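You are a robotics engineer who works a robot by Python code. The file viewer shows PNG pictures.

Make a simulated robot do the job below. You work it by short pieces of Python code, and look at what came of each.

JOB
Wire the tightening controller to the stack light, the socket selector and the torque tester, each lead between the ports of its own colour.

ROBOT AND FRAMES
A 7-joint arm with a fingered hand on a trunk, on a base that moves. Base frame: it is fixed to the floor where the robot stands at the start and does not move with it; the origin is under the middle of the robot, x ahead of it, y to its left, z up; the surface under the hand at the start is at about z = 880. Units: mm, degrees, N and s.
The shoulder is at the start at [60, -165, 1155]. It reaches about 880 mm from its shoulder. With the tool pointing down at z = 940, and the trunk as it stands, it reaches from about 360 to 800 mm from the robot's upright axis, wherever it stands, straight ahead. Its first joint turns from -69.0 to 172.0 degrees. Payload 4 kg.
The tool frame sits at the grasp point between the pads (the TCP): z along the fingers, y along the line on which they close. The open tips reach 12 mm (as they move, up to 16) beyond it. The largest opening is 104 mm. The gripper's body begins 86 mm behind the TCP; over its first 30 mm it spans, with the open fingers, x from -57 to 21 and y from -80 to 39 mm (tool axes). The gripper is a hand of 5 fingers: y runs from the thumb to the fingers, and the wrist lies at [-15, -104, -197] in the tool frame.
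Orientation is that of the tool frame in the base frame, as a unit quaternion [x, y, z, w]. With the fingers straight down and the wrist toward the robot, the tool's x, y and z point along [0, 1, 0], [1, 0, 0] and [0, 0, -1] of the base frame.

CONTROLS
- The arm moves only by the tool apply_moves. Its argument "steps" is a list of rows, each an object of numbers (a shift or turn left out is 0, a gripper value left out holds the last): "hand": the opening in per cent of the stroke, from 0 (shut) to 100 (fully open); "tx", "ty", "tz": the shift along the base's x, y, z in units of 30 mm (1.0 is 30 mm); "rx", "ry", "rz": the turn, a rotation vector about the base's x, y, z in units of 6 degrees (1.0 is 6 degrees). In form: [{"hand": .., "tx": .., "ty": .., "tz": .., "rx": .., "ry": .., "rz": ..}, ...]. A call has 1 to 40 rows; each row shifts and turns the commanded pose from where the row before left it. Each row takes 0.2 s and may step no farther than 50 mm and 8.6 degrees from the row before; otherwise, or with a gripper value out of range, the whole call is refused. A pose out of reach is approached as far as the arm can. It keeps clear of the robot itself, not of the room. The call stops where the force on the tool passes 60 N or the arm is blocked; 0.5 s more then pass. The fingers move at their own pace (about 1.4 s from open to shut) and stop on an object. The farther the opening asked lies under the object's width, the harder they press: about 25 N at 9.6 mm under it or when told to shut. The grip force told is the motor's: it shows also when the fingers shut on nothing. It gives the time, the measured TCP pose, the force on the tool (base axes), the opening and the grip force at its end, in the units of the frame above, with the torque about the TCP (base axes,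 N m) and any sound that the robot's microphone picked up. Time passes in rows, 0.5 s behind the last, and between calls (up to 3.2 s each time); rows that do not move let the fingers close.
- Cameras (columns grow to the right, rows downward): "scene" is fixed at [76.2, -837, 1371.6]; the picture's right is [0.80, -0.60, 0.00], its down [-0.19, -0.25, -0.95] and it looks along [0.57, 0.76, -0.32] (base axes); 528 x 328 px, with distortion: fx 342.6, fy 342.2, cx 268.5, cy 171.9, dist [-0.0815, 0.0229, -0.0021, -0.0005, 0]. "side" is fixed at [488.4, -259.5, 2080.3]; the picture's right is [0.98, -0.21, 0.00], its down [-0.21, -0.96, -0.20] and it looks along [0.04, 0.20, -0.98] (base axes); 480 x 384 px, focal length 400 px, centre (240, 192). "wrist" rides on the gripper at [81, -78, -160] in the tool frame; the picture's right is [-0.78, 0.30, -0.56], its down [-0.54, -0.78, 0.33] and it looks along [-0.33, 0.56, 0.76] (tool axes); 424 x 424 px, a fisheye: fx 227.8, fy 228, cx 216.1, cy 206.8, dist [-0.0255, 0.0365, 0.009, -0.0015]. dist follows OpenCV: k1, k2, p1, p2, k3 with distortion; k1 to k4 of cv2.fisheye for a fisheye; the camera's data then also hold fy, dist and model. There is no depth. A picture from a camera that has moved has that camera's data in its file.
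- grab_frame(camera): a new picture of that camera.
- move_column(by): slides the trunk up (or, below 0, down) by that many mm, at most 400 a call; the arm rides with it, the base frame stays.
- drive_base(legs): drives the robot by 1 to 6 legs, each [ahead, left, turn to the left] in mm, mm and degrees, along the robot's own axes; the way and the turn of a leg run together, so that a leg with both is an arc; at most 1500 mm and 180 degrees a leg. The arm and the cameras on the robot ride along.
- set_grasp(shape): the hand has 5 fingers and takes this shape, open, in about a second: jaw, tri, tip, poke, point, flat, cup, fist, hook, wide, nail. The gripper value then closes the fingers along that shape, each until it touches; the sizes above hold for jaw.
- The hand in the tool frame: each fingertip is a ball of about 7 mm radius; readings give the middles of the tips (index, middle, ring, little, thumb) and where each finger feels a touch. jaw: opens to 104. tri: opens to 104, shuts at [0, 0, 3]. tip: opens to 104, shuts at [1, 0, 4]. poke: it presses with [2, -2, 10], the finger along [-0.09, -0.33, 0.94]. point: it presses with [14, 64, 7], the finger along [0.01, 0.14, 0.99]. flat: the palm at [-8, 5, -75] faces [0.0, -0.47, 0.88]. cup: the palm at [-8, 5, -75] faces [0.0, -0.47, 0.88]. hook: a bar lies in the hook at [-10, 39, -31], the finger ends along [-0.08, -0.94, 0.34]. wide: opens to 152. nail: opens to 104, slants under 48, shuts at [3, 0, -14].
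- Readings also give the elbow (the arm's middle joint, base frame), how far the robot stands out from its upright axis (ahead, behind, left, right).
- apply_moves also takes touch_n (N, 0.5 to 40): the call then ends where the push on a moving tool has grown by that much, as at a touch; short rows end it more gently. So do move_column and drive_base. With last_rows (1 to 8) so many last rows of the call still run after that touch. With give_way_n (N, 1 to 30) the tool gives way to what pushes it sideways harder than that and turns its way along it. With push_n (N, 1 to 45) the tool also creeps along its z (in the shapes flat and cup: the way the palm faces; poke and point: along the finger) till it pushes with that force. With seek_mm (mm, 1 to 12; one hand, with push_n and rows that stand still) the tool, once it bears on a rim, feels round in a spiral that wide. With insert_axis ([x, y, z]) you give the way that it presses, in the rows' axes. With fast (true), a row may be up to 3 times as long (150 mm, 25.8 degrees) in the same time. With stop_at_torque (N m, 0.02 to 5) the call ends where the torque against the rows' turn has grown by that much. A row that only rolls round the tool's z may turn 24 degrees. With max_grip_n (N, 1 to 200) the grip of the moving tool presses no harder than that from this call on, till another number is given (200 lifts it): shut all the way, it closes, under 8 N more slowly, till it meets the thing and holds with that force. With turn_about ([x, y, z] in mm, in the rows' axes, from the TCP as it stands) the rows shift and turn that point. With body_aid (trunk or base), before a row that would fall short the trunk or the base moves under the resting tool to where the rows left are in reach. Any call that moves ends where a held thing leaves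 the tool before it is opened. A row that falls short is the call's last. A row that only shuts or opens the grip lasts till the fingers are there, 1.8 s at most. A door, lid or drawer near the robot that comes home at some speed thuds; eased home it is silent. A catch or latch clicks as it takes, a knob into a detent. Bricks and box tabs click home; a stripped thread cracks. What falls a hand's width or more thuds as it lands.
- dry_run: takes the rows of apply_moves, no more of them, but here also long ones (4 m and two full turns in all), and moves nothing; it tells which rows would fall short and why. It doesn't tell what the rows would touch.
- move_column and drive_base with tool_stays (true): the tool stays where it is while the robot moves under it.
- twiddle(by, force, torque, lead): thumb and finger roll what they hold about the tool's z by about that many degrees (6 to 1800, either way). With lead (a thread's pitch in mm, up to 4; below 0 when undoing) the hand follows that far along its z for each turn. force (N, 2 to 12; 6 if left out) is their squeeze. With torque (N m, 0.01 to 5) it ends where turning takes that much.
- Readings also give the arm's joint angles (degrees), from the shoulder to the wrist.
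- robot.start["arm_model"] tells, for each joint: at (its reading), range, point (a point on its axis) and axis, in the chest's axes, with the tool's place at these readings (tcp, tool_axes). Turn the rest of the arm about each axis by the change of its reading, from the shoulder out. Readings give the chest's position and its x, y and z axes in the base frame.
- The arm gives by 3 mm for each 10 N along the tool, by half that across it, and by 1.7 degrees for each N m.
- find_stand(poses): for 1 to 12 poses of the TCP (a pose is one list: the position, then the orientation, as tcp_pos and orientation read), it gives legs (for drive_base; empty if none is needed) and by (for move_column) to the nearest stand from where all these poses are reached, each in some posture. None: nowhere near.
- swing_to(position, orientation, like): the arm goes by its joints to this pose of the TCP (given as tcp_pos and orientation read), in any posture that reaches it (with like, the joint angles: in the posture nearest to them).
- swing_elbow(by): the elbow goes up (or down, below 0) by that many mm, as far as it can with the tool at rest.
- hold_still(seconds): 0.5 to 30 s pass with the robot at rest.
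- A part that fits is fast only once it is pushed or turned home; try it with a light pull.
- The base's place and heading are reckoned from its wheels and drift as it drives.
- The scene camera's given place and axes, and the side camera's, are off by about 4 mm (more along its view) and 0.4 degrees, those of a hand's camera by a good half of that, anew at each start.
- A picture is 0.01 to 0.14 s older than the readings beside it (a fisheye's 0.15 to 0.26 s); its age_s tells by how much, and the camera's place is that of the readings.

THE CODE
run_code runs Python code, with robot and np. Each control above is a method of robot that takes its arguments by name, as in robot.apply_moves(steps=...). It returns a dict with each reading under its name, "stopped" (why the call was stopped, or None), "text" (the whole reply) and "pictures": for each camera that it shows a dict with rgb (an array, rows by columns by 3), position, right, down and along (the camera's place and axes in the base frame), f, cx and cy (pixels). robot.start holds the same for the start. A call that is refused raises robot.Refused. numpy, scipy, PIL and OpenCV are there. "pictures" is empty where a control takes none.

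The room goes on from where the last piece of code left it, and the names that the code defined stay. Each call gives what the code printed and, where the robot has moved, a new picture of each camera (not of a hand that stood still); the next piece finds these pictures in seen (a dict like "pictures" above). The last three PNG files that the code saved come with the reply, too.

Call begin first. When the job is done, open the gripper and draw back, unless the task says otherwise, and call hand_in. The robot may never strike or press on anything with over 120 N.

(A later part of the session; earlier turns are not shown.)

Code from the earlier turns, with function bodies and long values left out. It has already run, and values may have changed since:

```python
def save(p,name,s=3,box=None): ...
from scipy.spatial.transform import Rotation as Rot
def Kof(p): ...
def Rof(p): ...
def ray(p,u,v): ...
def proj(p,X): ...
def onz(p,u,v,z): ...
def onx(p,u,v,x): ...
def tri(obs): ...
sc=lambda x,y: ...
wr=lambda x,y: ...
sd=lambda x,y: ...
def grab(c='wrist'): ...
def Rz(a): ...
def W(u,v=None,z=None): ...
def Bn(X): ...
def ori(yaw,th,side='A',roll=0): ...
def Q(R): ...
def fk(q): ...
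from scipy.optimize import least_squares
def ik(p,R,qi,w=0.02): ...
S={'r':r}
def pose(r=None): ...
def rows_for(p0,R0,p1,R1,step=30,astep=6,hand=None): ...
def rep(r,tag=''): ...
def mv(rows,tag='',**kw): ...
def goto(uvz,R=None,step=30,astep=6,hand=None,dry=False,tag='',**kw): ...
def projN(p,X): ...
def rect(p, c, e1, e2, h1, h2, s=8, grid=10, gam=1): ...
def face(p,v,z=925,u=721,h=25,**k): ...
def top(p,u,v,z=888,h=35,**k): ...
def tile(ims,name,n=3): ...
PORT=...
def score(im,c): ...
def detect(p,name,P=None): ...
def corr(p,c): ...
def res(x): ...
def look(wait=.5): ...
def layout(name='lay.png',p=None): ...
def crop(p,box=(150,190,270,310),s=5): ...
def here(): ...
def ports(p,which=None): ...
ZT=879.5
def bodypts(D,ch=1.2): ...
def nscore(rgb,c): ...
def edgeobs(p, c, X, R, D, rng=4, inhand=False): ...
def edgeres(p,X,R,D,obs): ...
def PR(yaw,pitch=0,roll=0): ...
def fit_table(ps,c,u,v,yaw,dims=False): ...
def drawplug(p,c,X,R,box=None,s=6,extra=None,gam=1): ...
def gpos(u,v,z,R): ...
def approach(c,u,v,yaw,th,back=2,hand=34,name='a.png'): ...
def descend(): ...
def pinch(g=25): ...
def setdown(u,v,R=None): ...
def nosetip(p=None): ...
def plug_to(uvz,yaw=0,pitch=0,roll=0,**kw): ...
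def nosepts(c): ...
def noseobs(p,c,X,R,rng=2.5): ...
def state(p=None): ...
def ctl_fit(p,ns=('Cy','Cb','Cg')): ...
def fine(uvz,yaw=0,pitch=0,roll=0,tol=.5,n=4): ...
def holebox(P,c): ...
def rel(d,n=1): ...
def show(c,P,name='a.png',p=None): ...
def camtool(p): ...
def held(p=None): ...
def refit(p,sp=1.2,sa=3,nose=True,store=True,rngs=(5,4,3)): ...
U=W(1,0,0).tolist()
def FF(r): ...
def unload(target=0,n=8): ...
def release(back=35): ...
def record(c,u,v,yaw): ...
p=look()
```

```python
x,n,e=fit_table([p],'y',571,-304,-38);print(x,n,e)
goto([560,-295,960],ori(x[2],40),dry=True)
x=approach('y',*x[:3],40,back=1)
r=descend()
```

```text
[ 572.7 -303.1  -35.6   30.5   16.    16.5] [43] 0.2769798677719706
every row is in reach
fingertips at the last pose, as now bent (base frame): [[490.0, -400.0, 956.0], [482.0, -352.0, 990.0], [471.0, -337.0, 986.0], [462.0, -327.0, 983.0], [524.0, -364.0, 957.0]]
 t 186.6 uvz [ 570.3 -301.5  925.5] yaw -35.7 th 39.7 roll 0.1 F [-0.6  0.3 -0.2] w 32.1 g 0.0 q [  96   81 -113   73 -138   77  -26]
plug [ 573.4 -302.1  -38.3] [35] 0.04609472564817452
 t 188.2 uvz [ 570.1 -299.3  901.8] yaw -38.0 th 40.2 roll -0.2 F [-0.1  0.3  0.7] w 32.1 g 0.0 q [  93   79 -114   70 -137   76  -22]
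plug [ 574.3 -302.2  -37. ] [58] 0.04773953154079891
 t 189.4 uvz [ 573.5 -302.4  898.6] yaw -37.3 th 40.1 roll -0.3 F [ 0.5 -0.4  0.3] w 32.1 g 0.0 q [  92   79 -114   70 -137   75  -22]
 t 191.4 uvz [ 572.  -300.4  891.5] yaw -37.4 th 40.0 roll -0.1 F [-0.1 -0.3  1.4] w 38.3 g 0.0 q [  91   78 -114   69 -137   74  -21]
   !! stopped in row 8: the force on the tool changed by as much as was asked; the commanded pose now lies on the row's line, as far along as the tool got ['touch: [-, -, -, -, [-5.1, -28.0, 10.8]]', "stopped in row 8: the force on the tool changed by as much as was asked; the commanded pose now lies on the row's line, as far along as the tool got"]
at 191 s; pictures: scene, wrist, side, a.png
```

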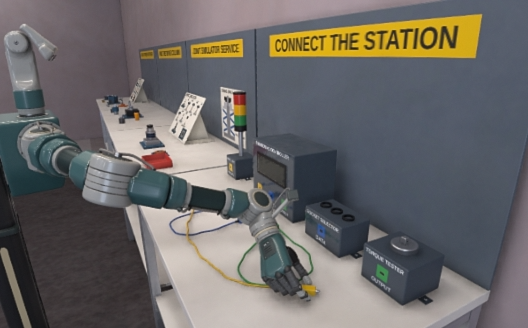

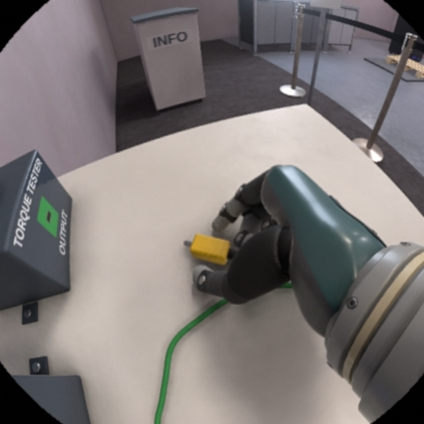

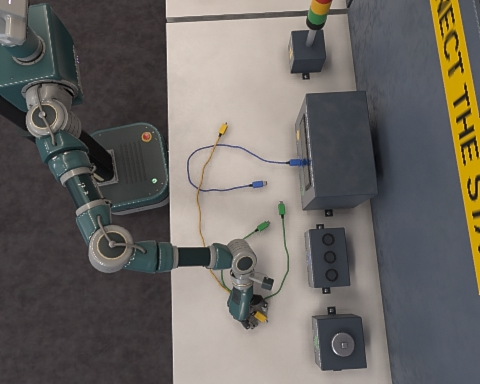

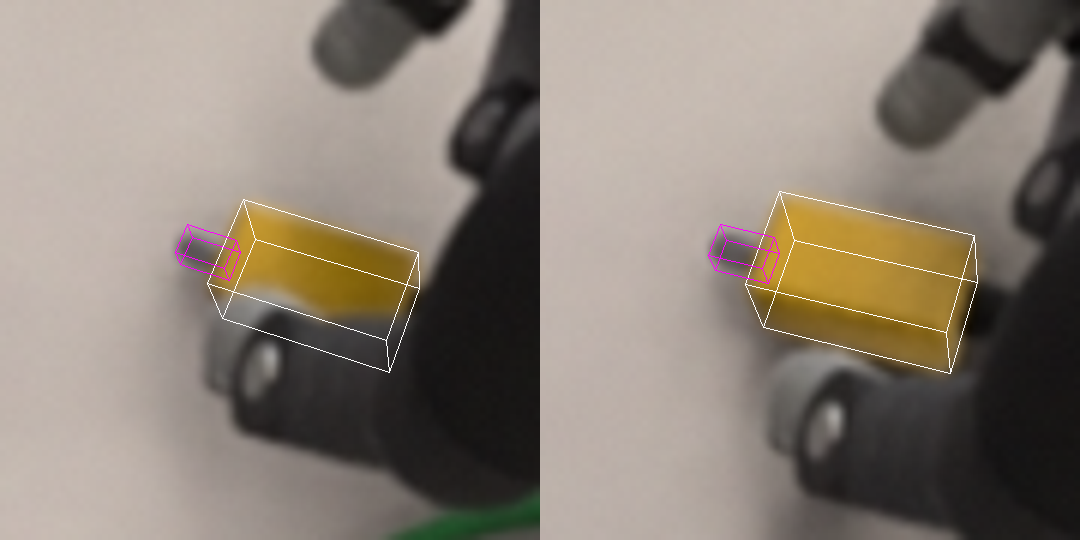

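```python
r=pinch()
i0=record('y',*x[:3])
goto(here()+[-8,0,35],step=10)
goto([530,-250,1020],ori(-25,40),step=20)
goto([500,-110,1130],ori(-10,40),step=20)
goto([500,60,1200],ori(0,40),step=20)
layout()
p=look();tile([i0,drawplug(p,'y',*held(p))],'a.png')
```

```text
t 192.2 uvz [ 571.6 -300.7  891.9] yaw -37.3 th 39.9 roll 0.1 F [-0.1  0.1 -0.1] w 30.4 g 0.1 q [  91   78 -114   70 -137   74  -21]
 t 193.5 uvz [ 571.8 -300.4  891.6] yaw -37.3 th 39.8 roll 0.3 F [0.  0.2 0. ] w 17.5 g 24.6 q [  91   78 -114   70 -137   74  -21]
   !! None ['touch: [[0.5, 10.3, 3.6], -, -, -, [0.4, -8.8, 2.2]]']
held [ 572.3 -302.8  -37. ] [46] 0.07 in tool [-1.   0.6  5.2]
 t 195.4 uvz [ 564.2 -300.9  926.8] yaw -37.3 th 39.8 roll 0.3 F [-1.   0.7  0.2] w 17.5 g 25.1 q [  95   82 -111   74 -138   79  -26]
   !! None ['touch: [[0.9, 9.8, 2.8], -, -, -, [1.1, -8.2, 0.9]]']
 t 197.1 uvz [ 527.7 -248.8 1021.1] yaw -24.8 th 40.0 roll 0.0 F [ 0.6  0.7 -0.8] w 17.5 g 25.0 q [ 103   96 -100   97 -143   88  -41]
   !! None ['touch: [[0.6, 10.2, 3.6], -, -, -, [-0.3, -8.7, 1.3]]']
 t 199.3 uvz [ 500.2 -111.1 1129.7] yaw -10.2 th 40.0 roll -0.3 F [-1.1  0.3 -0.6] w 17.5 g 24.5 q [ 109   95  -84  119 -135  107  -51]
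   !! None ['touch: [[1.5, 10.8, 3.3], -, -, -, [-0.1, -8.2, 2.0]]']
 t 202.2 uvz [ 500.3   60.  1198.6] yaw -0.0 th 40.1 roll 0.2 F [-0.7 -0.7 -0.3] w 17.4 g 25.3 q [ 152   72 -119  126 -113  116  -34]
   !! None ['touch: [[1.3, 9.7, 3.2], -, -, -, [-0.3, -9.3, 2.5]]']
at 203 s; pictures: scene, wrist, side, lay.png, a.png
```

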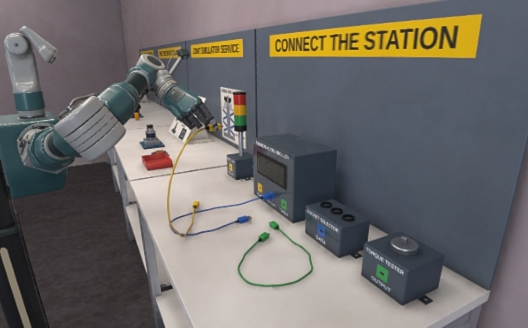

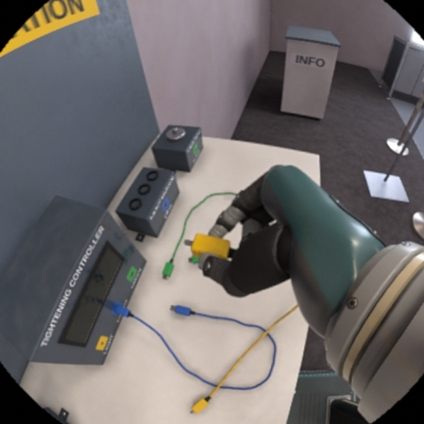

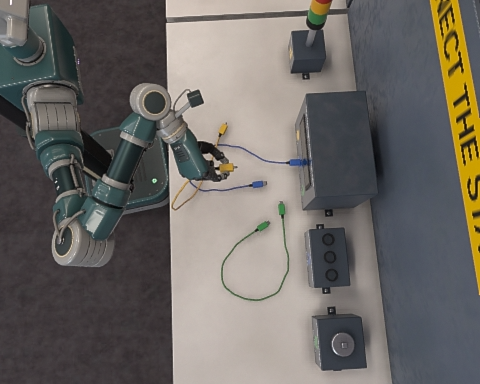

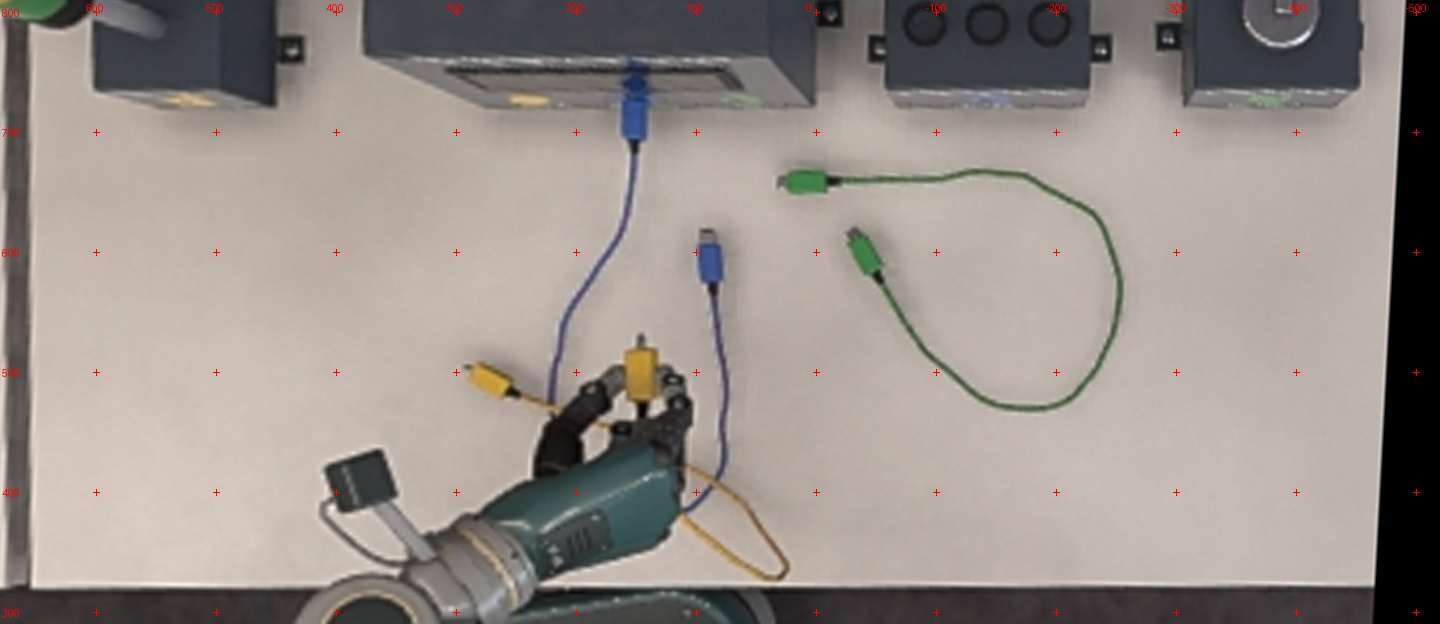

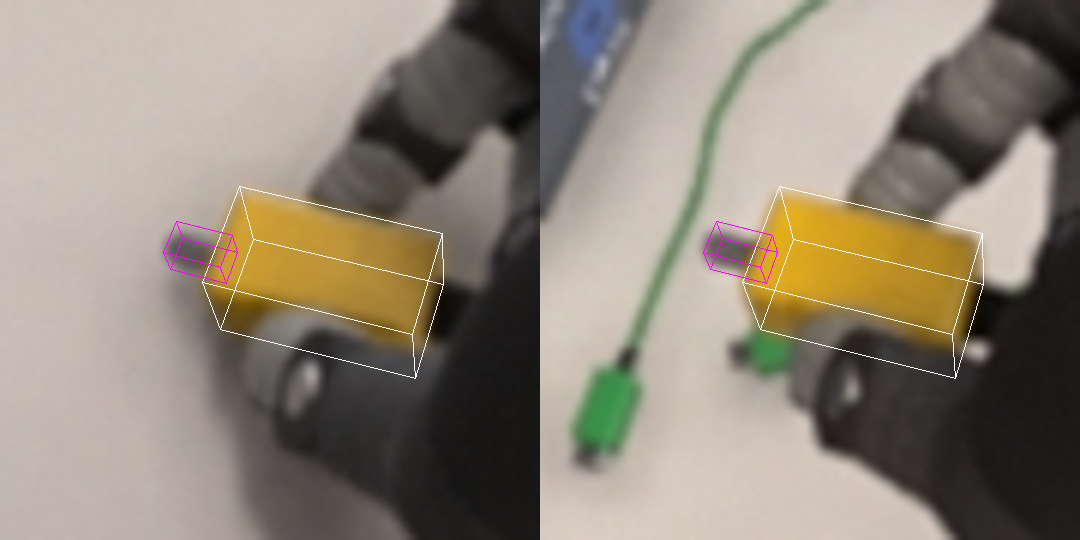

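```python
goto([590,190,1110],ori(0,40),step=20)
goto([630,225,1000],ori(0,40),step=20)
plug_to([688,222,924],step=15)
p=look();refit(p);state(p);ports(p,['Cy','Cg'])
Pb=ctl_fit(p,('Cy','Cg'))
layout();tile([drawplug(p,'y',*held(p),s=10)],'a.png')
```

```text
t 205.9 uvz [ 589.5  189.5 1111. ] yaw -0.1 th 40.1 roll 0.1 F [ 0.5 -0.2 -1.3] w 17.4 g 25.0 q [ 130   46 -121  115 -112  105   -9]
   !! None ['touch: [[0.8, 9.1, 3.2], -, -, -, [-0.8, -8.7, 1.5]]']
 t 207.8 uvz [ 630.2  225.6 1000. ] yaw 0.2 th 40.1 roll 0.0 F [-0.2  0.6 -0.2] w 17.5 g 25.1 q [ 116   37 -125  108 -119   97    1]
   !! None ['touch: [[1.2, 9.3, 2.2], -, -, -, [0.2, -8.9, 2.1]]']
 t 209.7 uvz [660.6 222.8 928.8] yaw -0.3 th 39.4 roll 0.4 F [-0.6 -0.1 -0.6] w 17.5 g 25.3 q [ 107   34 -127   99 -124   91    2]
   !! None ['touch: [[0.8, 9.0, 2.5], -, -, -, [0.9, -8.2, 1.4]]']
refit d [ 0.1  0.3 -0.1] roll,pitchdown,yaw [0.1 0.3 0.6] 46 16 in tool [-1.   0.4  5.3]
nose [688.2 222.1 922.8] yaw 0.5 pitch -0.6 roll 0.3
   Cy delta patch [ 1.8 -0.7] hole [ 1.6 -1.5] 1009
   Cg delta patch [ 3.1 -1.1] hole [ 2.5 -1.6] 1084
Cb at [719.3 136.7 921.5] res [-0.1, -0.04, 0.14, 0.06]
at 210 s; pictures: scene, wrist, side, lay.png, a.png
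```

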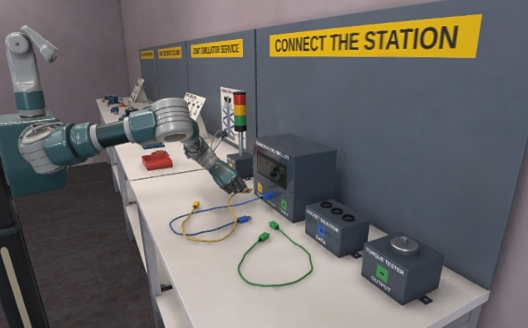

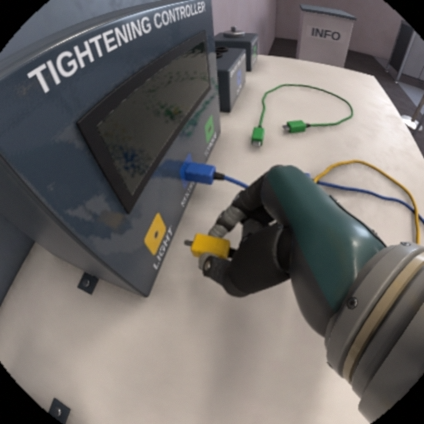

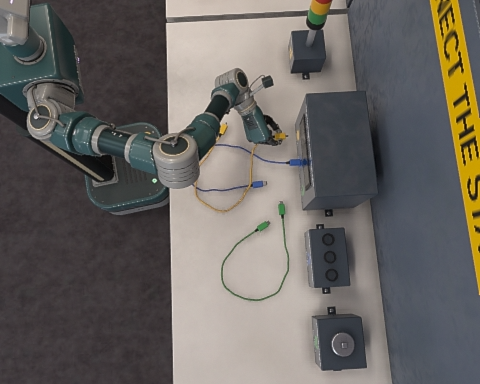

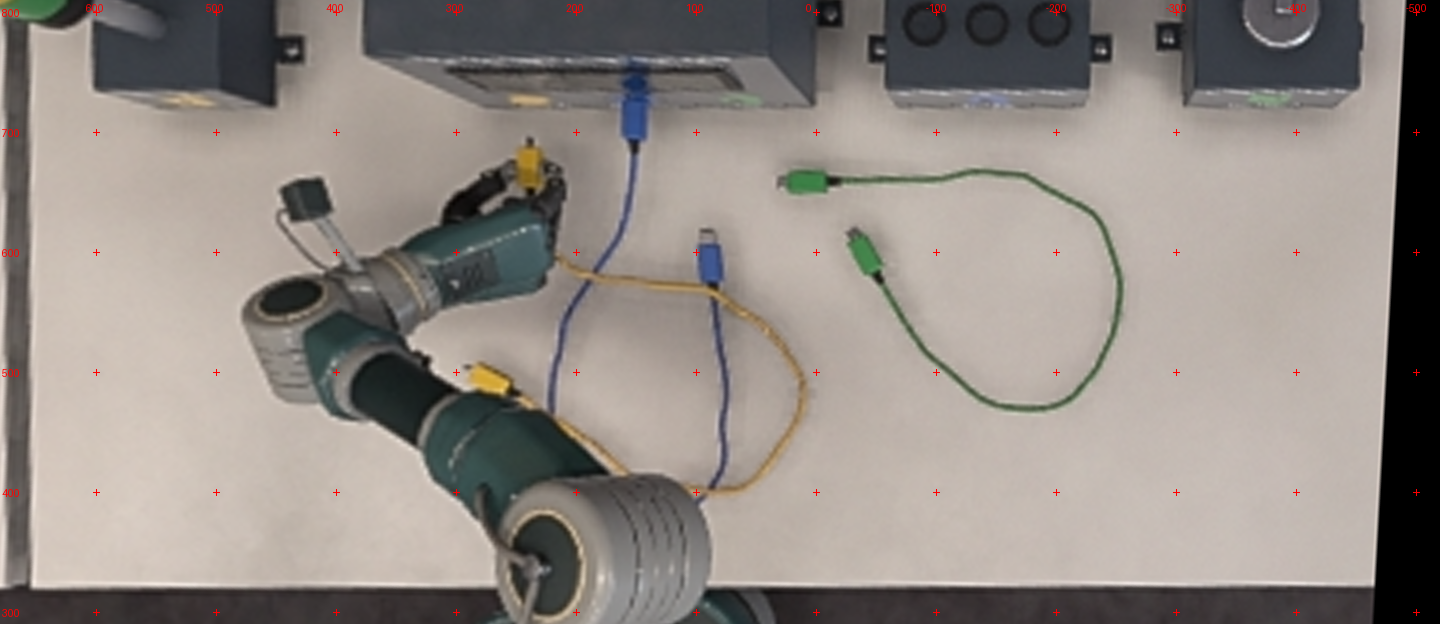

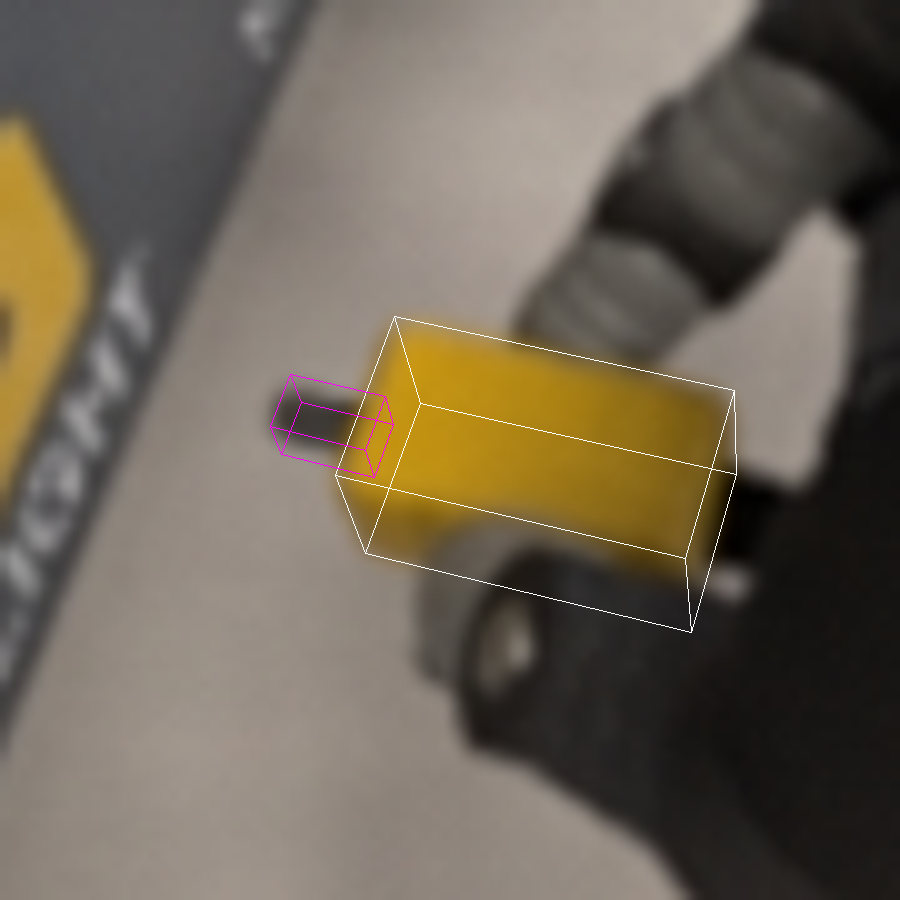

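```python
def locate(p,n,u0,z0=923.5,su=1.2,sz=1.0):
    d=detect(p,n,[u0,PORT[n][1],z0])
    if d is None: print('no detect');return None
    uv=proj(p,W(.4*d[0]+.6*d[1]))
    s=least_squares(lambda x:np.r_[(proj(p,W(x))-uv)/.1,(x[0]-u0)/su,(x[2]-z0)/sz],d[1])
    print(n,'at',s.x,'patch-hole',(d[0]-d[1])[1:]);return s.x
def align(n,u0,gap,z0=923.5,**k):
    p=look();P=locate(p,n,u0,z0,**k);state(p)
    N=Bn(nosetip(p));d=P-[gap,0,0]-N;print('move',d)
    X,R=held(p);dR=PR(0)@R.T;rv=Rot.from_matrix(dR).as_rotvec(degrees=True)
    pt,Rt=camtool(p)
    if np.linalg.norm(rv)<.7: dR=np.eye(3)
    p1=nosetip(p)+W(d)+dR@(pt-nosetip(p))
    mv(rows_for(pt,Rt,p1,dR@Rt,step=5))
    return P
P=align('Cy',718.3,12)
P=align('Cy',718.3,5)
r=mv(rel([12,0,0],12),touch_n=3)
p=show('y',P)
```

```text
Cy at [718.2 222.5 923.5] patch-hole [0.2 0.8]
nose [688.2 222.1 922.9] yaw 0.5 pitch -0.6 roll 0.3
move [18.   0.3  0.6]
 t 212.0 uvz [678.4 223.3 928.4] yaw -0.9 th 40.2 roll 0.0 F [-0.5 -0.1 -0.1] w 17.5 g 25.3 q [ 106   33 -127   95 -124   90    1]
   !! None ['touch: [[1.6, 8.6, 3.6], -, -, -, [-0.5, -8.9, 2.1]]']
Cy at [718.3 222.6 923.5] patch-hole [0.3 1. ]
nose [705.8 223.3 923.6] yaw 0.1 pitch 0.1 roll -0.1
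move [ 7.5 -0.7 -0.1]
 t 213.3 uvz [687.3 222.3 928.4] yaw -0.9 th 40.2 roll 0.0 F [ 0.1 -1.  -0.8] w 17.5 g 24.4 q [ 105   32 -126   93 -124   89    0]
   !! None ['touch: [[0.3, 9.4, 2.3], -, -, -, [0.1, -9.5, 1.5]]']
 t 215.6 uvz [692.5 223.3 928.6] yaw -0.9 th 40.2 roll 0.0 F [-0.2 -0.  -0.2] w 17.5 g 25.0 q [ 103   33 -123   91 -126   90   -2]
   !! stopped in row 9: the force on the tool changed by as much as was asked; the commanded pose now lies on the row's line, as far along as the tool got ['touch: [[0.0, 9.1, 2.7], -, -, -, [0.2, -9.1, 1.9]]', "stopped in row 9: the force on the tool changed by as much as was asked; the commanded pose now lies on the row's line, as far along as the tool got"]
nose [719.3 222.5 923.2] yaw 0.1 pitch 0.2 roll -0.1
at 216 s; pictures: scene, wrist, side, a.png
```

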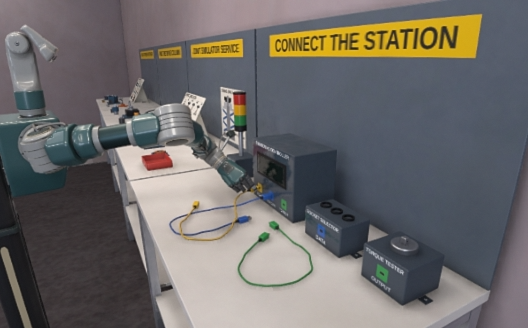

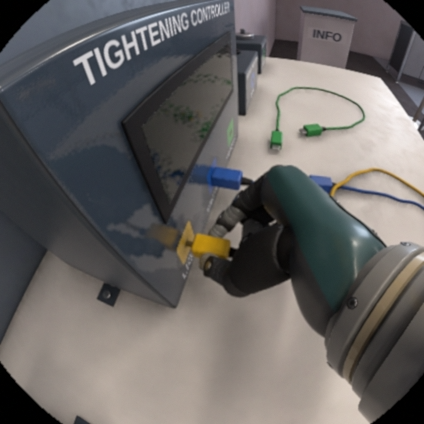

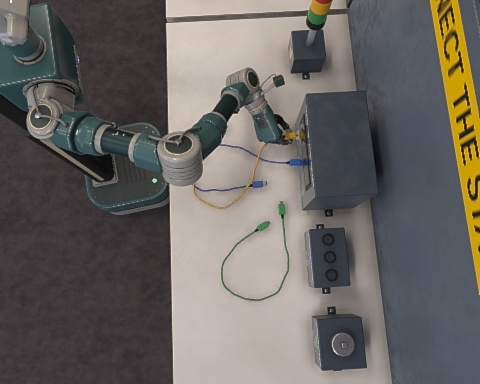

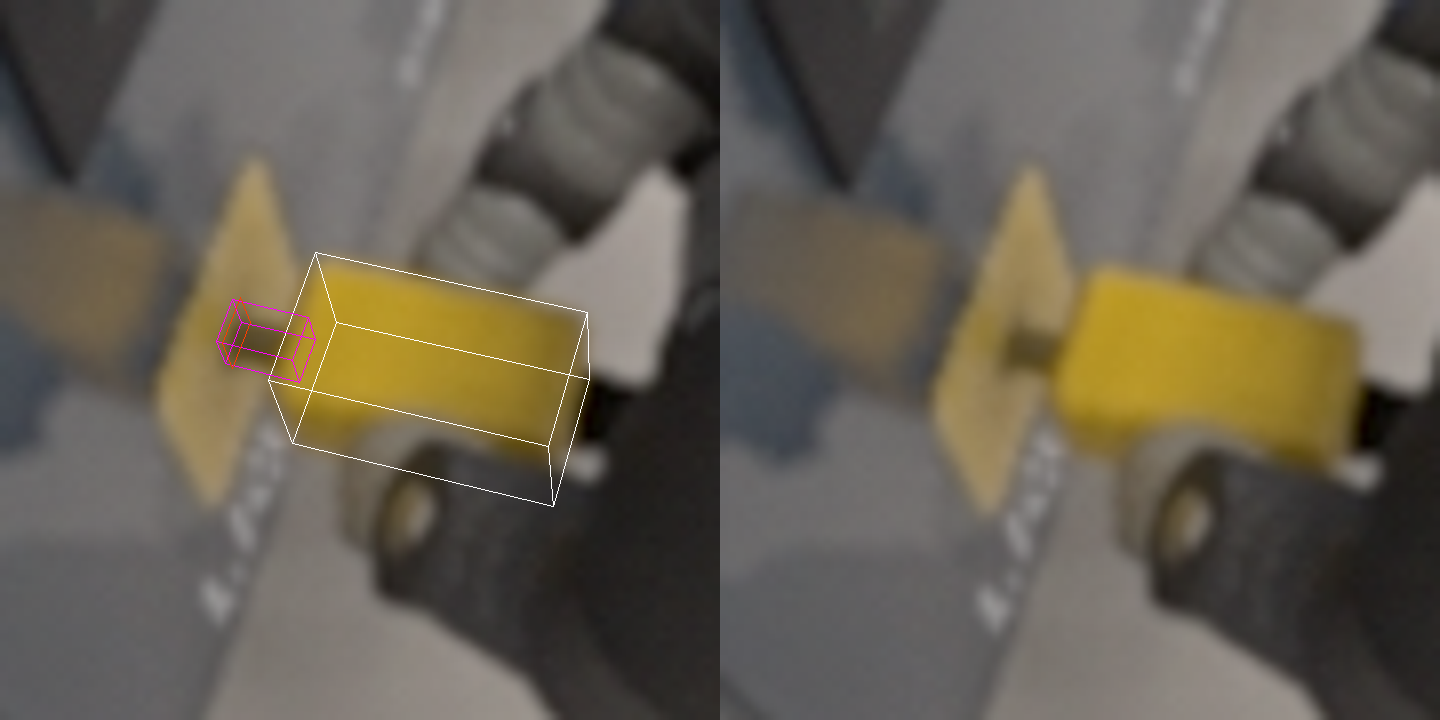

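```python
r=mv([{}]*10,push_n=12,seek_mm=3,insert_axis=U)
p=show('y',P)
```

```text
t 233.2 uvz [695.8 223.7 931.1] yaw -2.0 th 37.5 roll 0.3 F [-5.9  0.3 -0.4] w 16.1 g 25.3 q [ 103   32 -122   88 -123   91   -5]
   !! None ['touch: [[0.8, 9.8, 2.7], -, -, -, [-0.1, -8.0, 1.3]]', 'the tool went since the first touch: [2.6, 2.2, 2.8]']
nose [721.7 224.6 925.4] yaw -0.9 pitch -2.5 roll 0.1
at 234 s; pictures: scene, wrist, side, a.png
```

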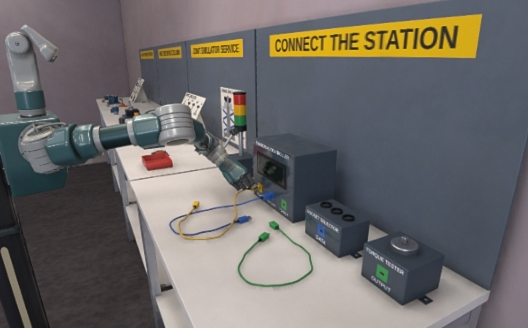

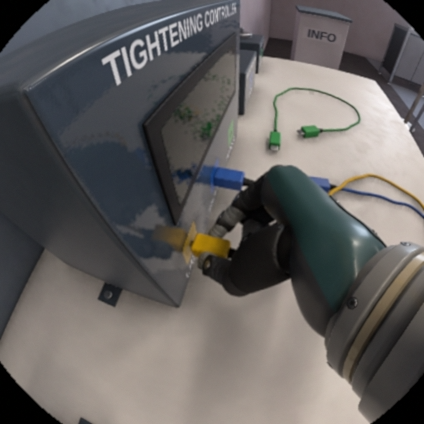

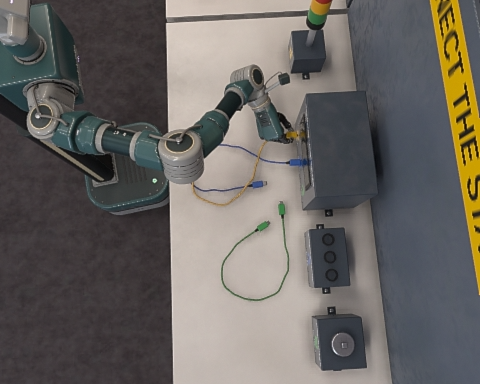

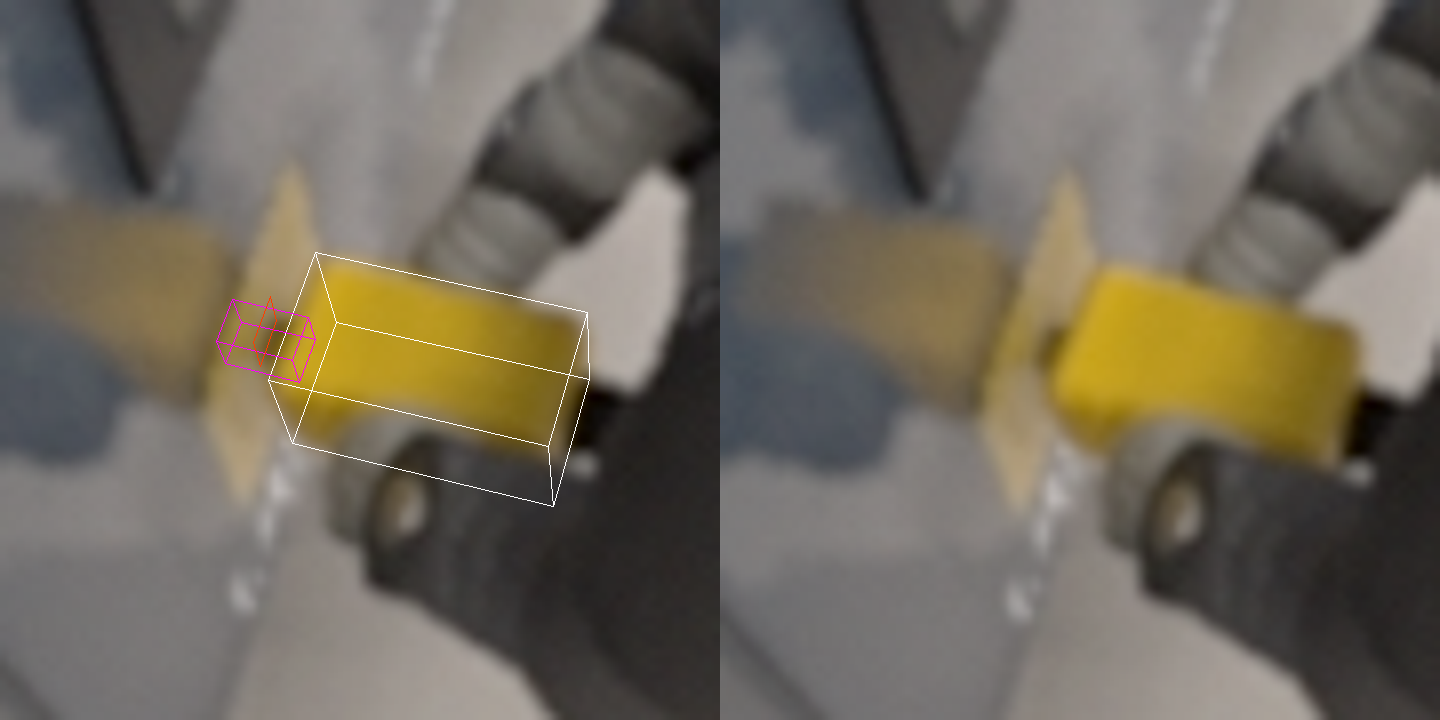

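```python
def square(P,p=None):
    X,R=held(p);dR=PR(0)@R.T;pt,Rt=camtool(p) if p else pose()
    N=nosetip(p);piv=N-R[:,0]*(Bn(N)[0]-P[0])
    return mv(rows_for(pt,Rt,piv+dR@(pt-piv),dR@Rt,step=1,astep=.7)+[{}]*2)
def push(n=8,lim=20,step=1.5):
    for i in range(n):
        F=FF(S['r']);lat=np.clip(np.where(abs(F)>1.0,F,0)*.2,-.6,.6)
        r=mv(rel([step,lat[1],lat[2]],2)+[{}]*2)
        if FF(r)[0]<-lim or 'heard' in r['text'] or r['stopped']: break
    return r
square(P,p)
r=push()
p=show('y',P)
```

```text
t 235.0 uvz [696.7 223.6 932.1] yaw -1.0 th 40.2 roll 0.1 F [-3.3 -0.3 -3.6] w 16.0 g 25.1 q [ 103   33 -122   90 -126   90   -3]
   !! None ['touch: [[0.2, 10.6, 3.0], -, -, -, [0.2, -7.6, 1.5]]']
 t 235.9 uvz [696.9 223.5 932.1] yaw -1.0 th 40.2 roll 0.1 F [-5.3 -0.8 -3. ] w 16.0 g 25.0 q [ 103   33 -122   90 -126   90   -3]
   !! None ['touch: [[0.9, 9.7, 3.0], -, -, -, [0.4, -8.6, 2.3]]']
 t 236.8 uvz [697.1 223.3 931.8] yaw -1.0 th 40.2 roll 0.1 F [-6.2 -0.4 -1.4] w 16.0 g 24.5 q [ 103   33 -122   90 -126   90   -3]
   !! None ['touch: [[0.9, 9.6, 3.1], -, -, -, [0.2, -7.7, 1.8]]']
 t 237.7 uvz [697.9 223.6 931.4] yaw -1.1 th 40.2 roll 0.1 F [-9.1 -1.3 -0.7] w 16.0 g 24.9 q [ 102   33 -122   90 -126   90   -3]
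   !! None ['touch: [[-0.1, 10.0, 2.9], -, -, -, [-1.7, -8.3, 2.1]]']
 t 238.6 uvz [698.2 223.6 931.6] yaw -1.1 th 40.0 roll 0.1 F [-12.6  -1.7  -1.3] w 16.3 g 24.7 q [ 102   32 -122   89 -126   90   -4]
   !! None ['touch: [[-0.1, 9.8, 3.0], -, -, -, [-0.3, -8.5, 2.0]]']
 t 239.5 uvz [697.6 223.7 931.1] yaw -1.1 th 40.0 roll 0.1 F [-14.9  -1.1  -0.1] w 16.5 g 24.9 q [ 102   32 -122   89 -126   90   -4]
   !! None ['touch: [[0.1, 10.2, 3.1], -, -, -, [-0.6, -7.8, 0.6]]']
 t 240.4 uvz [697.8 223.5 931.2] yaw -1.1 th 40.0 roll -0.0 F [-16.7  -1.1   0.4] w 16.5 g 25.1 q [ 102   32 -122   89 -126   90   -4]
   !! None ['touch: [[-0.1, 10.1, 3.2], -, -, -, [-1.4, -8.5, 1.2]]']
 t 241.3 uvz [699.2 223.7 932.4] yaw -1.0 th 39.9 roll 0.1 F [-19.2  -1.    0.4] w 16.5 g 25.1 q [ 102   32 -122   88 -126   90   -4]
   !! None ['touch: [[0.2, 10.0, 3.3], -, -, -, [-3.5, -8.5, 1.3]]']
 t 242.2 uvz [700.8 222.5 931.7] yaw -1.3 th 39.9 roll 0.0 F [-19.1  -1.1   0. ] w 16.5 g 24.9 q [ 102   32 -122   88 -126   90   -4]
   !! None ['touch: [[-0.4, 10.4, 3.5], -, -, -, [-3.0, -7.6, 0.8]]']
nose [725.6 221.7 928.6] yaw -0.3 pitch -0.2 roll -0.1
at 243 s; pictures: scene, wrist, side, a.png
```

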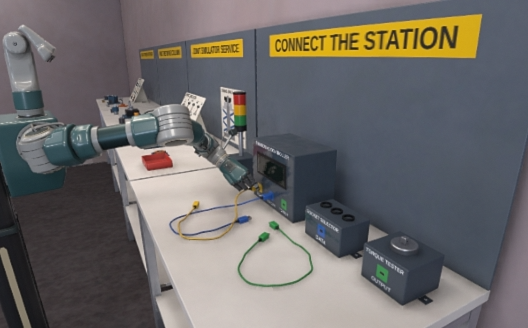

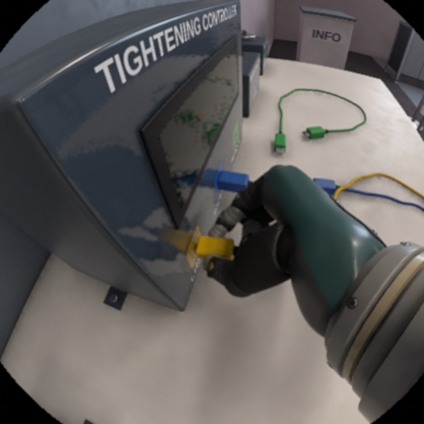

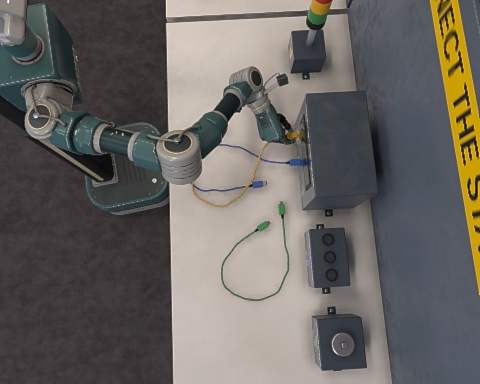

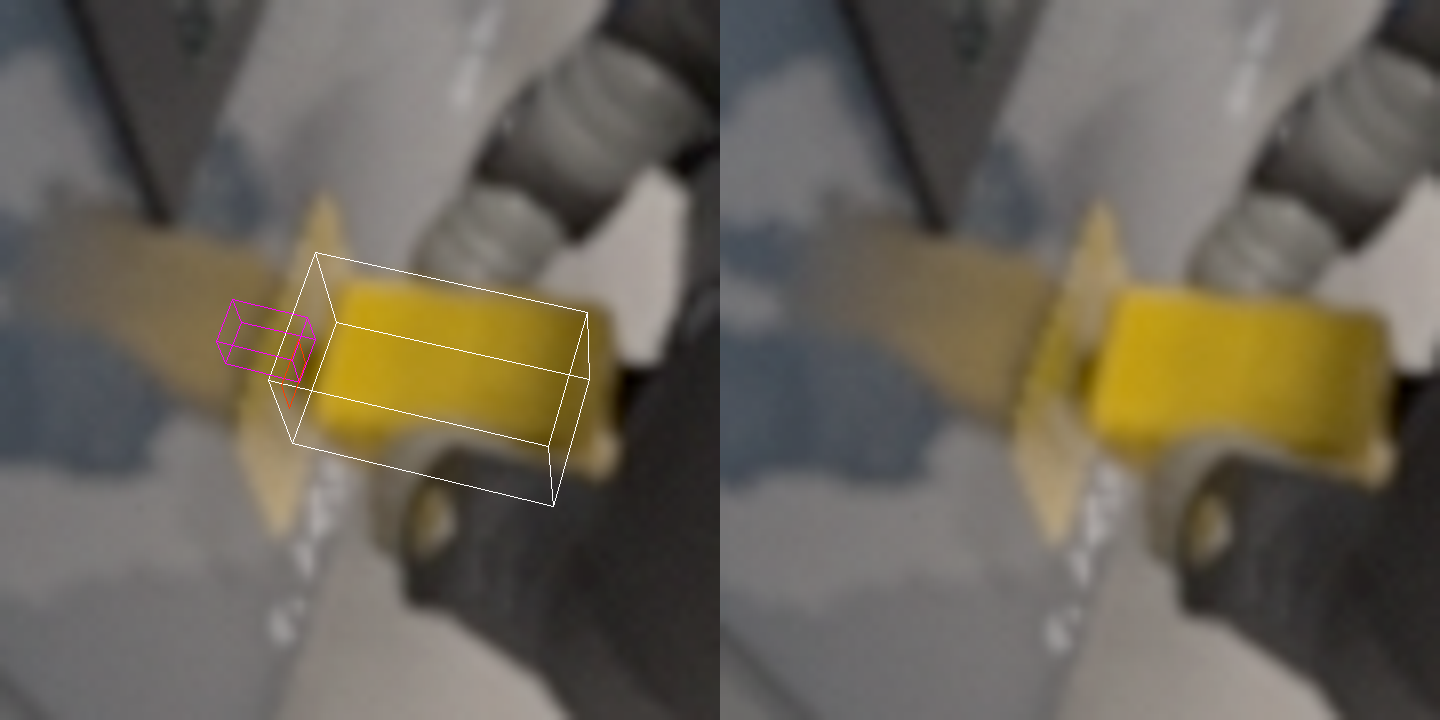

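```python
def unload(target=0,n=10,quiet=True):
    for i in range(n):
        r=robot.hold_still(seconds=.5);S['r']=r;F=FF(r)
        e=F-[target,0,0]
        if abs(e).max()<1.0: break
        d=np.clip(e*[.45,.25,.25],-2.5,2.5);r=robot.apply_moves(steps=rel(d,2));S['r']=r
        if 'heard' in r['text']: print([l for l in r['text'].split('\n') if 'heard' in l])
    print('F',F,'at',here())
unload(-1)
p=look();print(p['r']['text'])
Hy=dict(S['hold'])
refit(p,sp=2,sa=6,nose=False,rngs=(7,5,4,3))
p=show('y',P,p=p)
save(grab('scene'),'b.png',10,(225,165,285,215));save(grab('side'),'c.png',10,(255,110,315,160))
```

```text
F [-0.6  0.8 -0.3] at [698.5 222.4 931.3]
time_s: 248.2
tcp_pos: [725.0, 107.8, 931.1]
orientation: [0.935, -0.083, 0.344, 0.03]
contact_force: [0.1, 0.3, 0.6]
mean force: [0.37, 1.06, -0.12]
ft_torque: [-0.04, 0.01, -0.07]
width: 16.5
grasp_force: 25.3
shape: tip
fingertips: [[0.9, 13.5, 3.2], [-8.8, -2.2, -58.9], [-25.1, -4.3, -64.5], [-36.5, -5.7, -69.4], [-3.4, -12.1, 1.5]]
touch: [[-0.1, 9.3, 3.1], -, -, -, [-2.0, -7.7, 1.0]]
joint angles: [102.6, 33.2, -122.3, 90.3, -126.4, 90.1, -3.0]
elbow: [407.0, 22.3, 1207.8]
trunk travel left (down, up): [-647.0, 263.0]
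robot x, y, heading: [54.2, 355.7, 0.0]
stands out: [681.0, 240.0, 240.0, 420.0]
chest position: [60.0, 355.1, 1151.1]
chest axes: [[1.0, 0.0015, -0.0032], [-0.0015, 1.0, 0.0022], [0.0032, -0.0022, 1.0]]
refit d [-2.1 -0.1 -0.6] roll,pitchdown,yaw [-1.5  2.3  4.2] 45 0 in tool [-3.1  0.5  4.5]
nose [722.4 222.9 925.6] yaw 4.2 pitch -2.2 roll -1.5
at 248 s; pictures: scene, wrist, side, a.png, b.png, c.png
```

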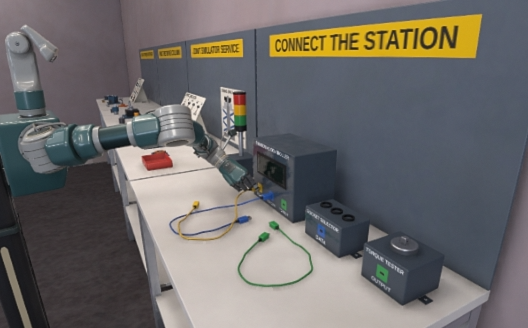

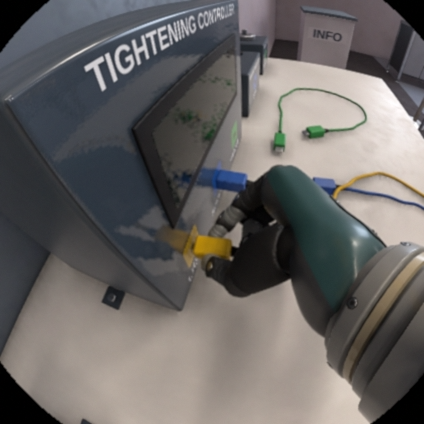

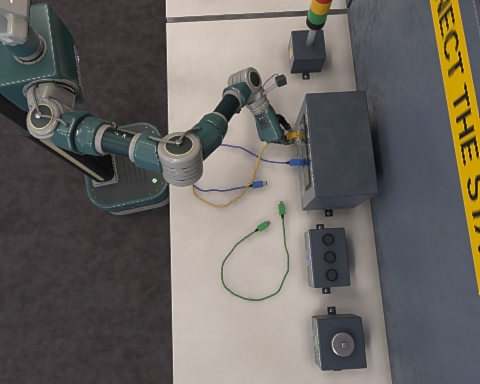

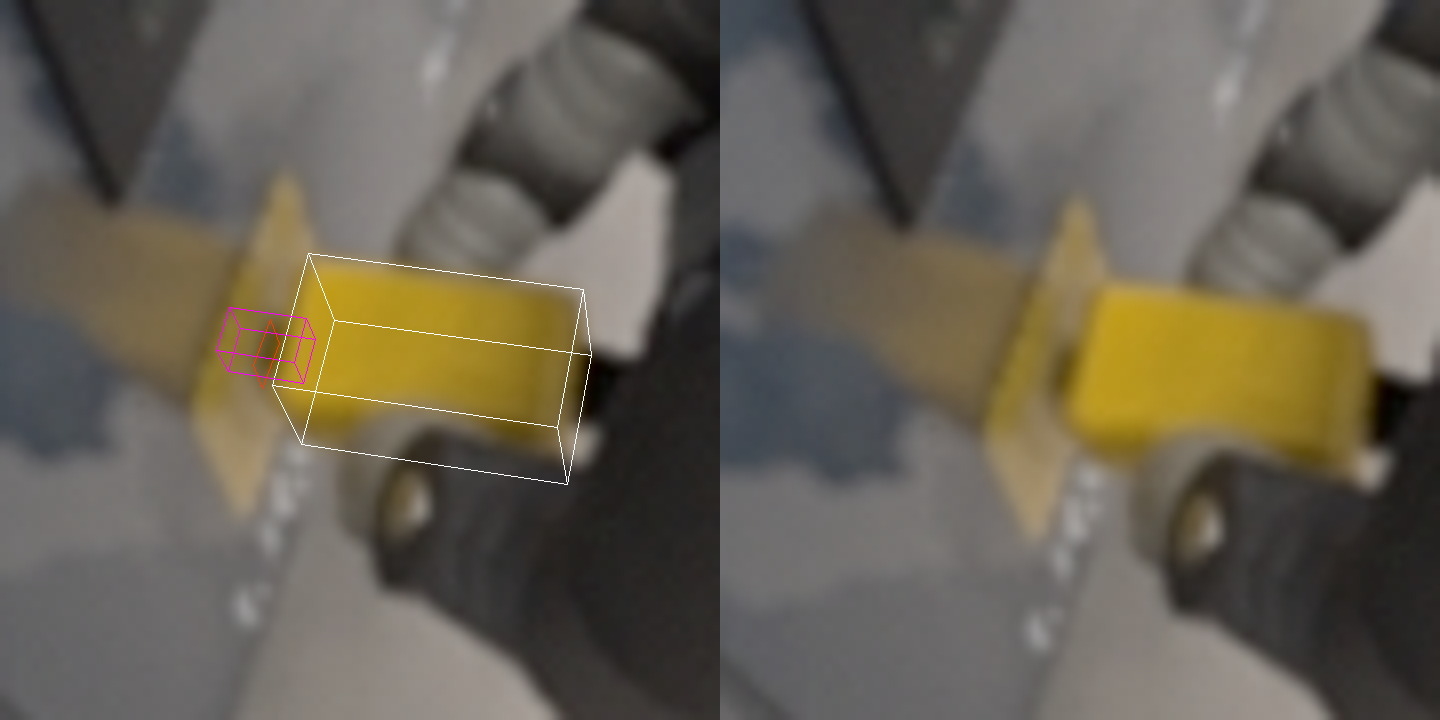

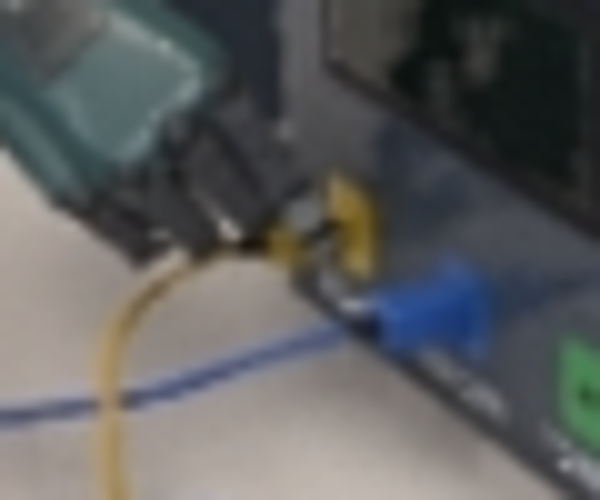

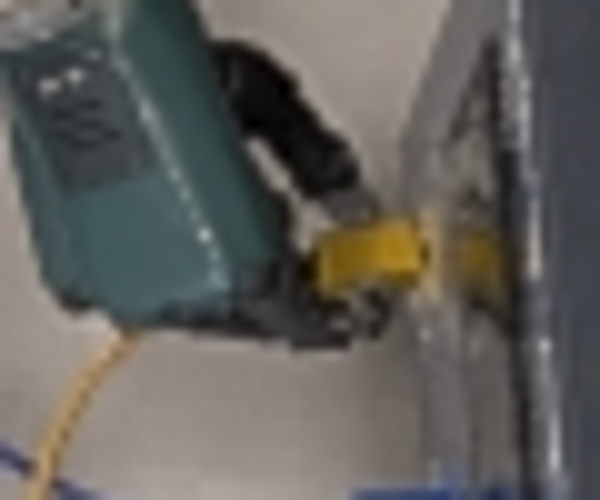

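```python
def about(piv,yaw=0,pitch=0,d=(0,0,0)):
    pt,Rt=pose();dR=Rz(yaw)@Rot.from_rotvec(-W(0,1,0)*np.radians(pitch)).as_matrix();pv=pt+W(piv)
    return rows_for(pt,Rt,pv+dR@(pt-pv)+W(d),dR@Rt,step=1,astep=1)
r=mv(about([20,0,-5],yaw=-5,d=(0,0,-2.5))+[{}]*3)
p=look();refit(p,sp=1.5,sa=5,nose=False);p=show('y',P,p=p);print(p['r']['fingertips'])
```

```text
t 250.1 uvz [697.5 224.3 930.6] yaw -6.1 th 40.2 roll 0.3 F [-1.  -1.6  1.5] w 16.3 g 24.8 q [ 101   31 -121   86 -124   93   -1]
   !! None ['touch: [[0.0, 10.3, 2.9], -, -, -, [-2.7, -7.6, 0.5]]']
refit d [-0.4 -0.4 -0.1] roll,pitchdown,yaw [-2.  -0.3  0.3] 45 0 in tool [-3.4  0.9  4.3]
nose [722.1 221.9 924.1] yaw -0.7 pitch -2.0 roll -3.4
[[0.9, 13.5, 3.2], [-8.8, -2.2, -58.9], [-25.1, -4.3, -64.5], [-36.5, -5.7, -69.4], [-4.7, -13.1, 0.9]]
at 251 s; pictures: scene, wrist, side, a.png
```

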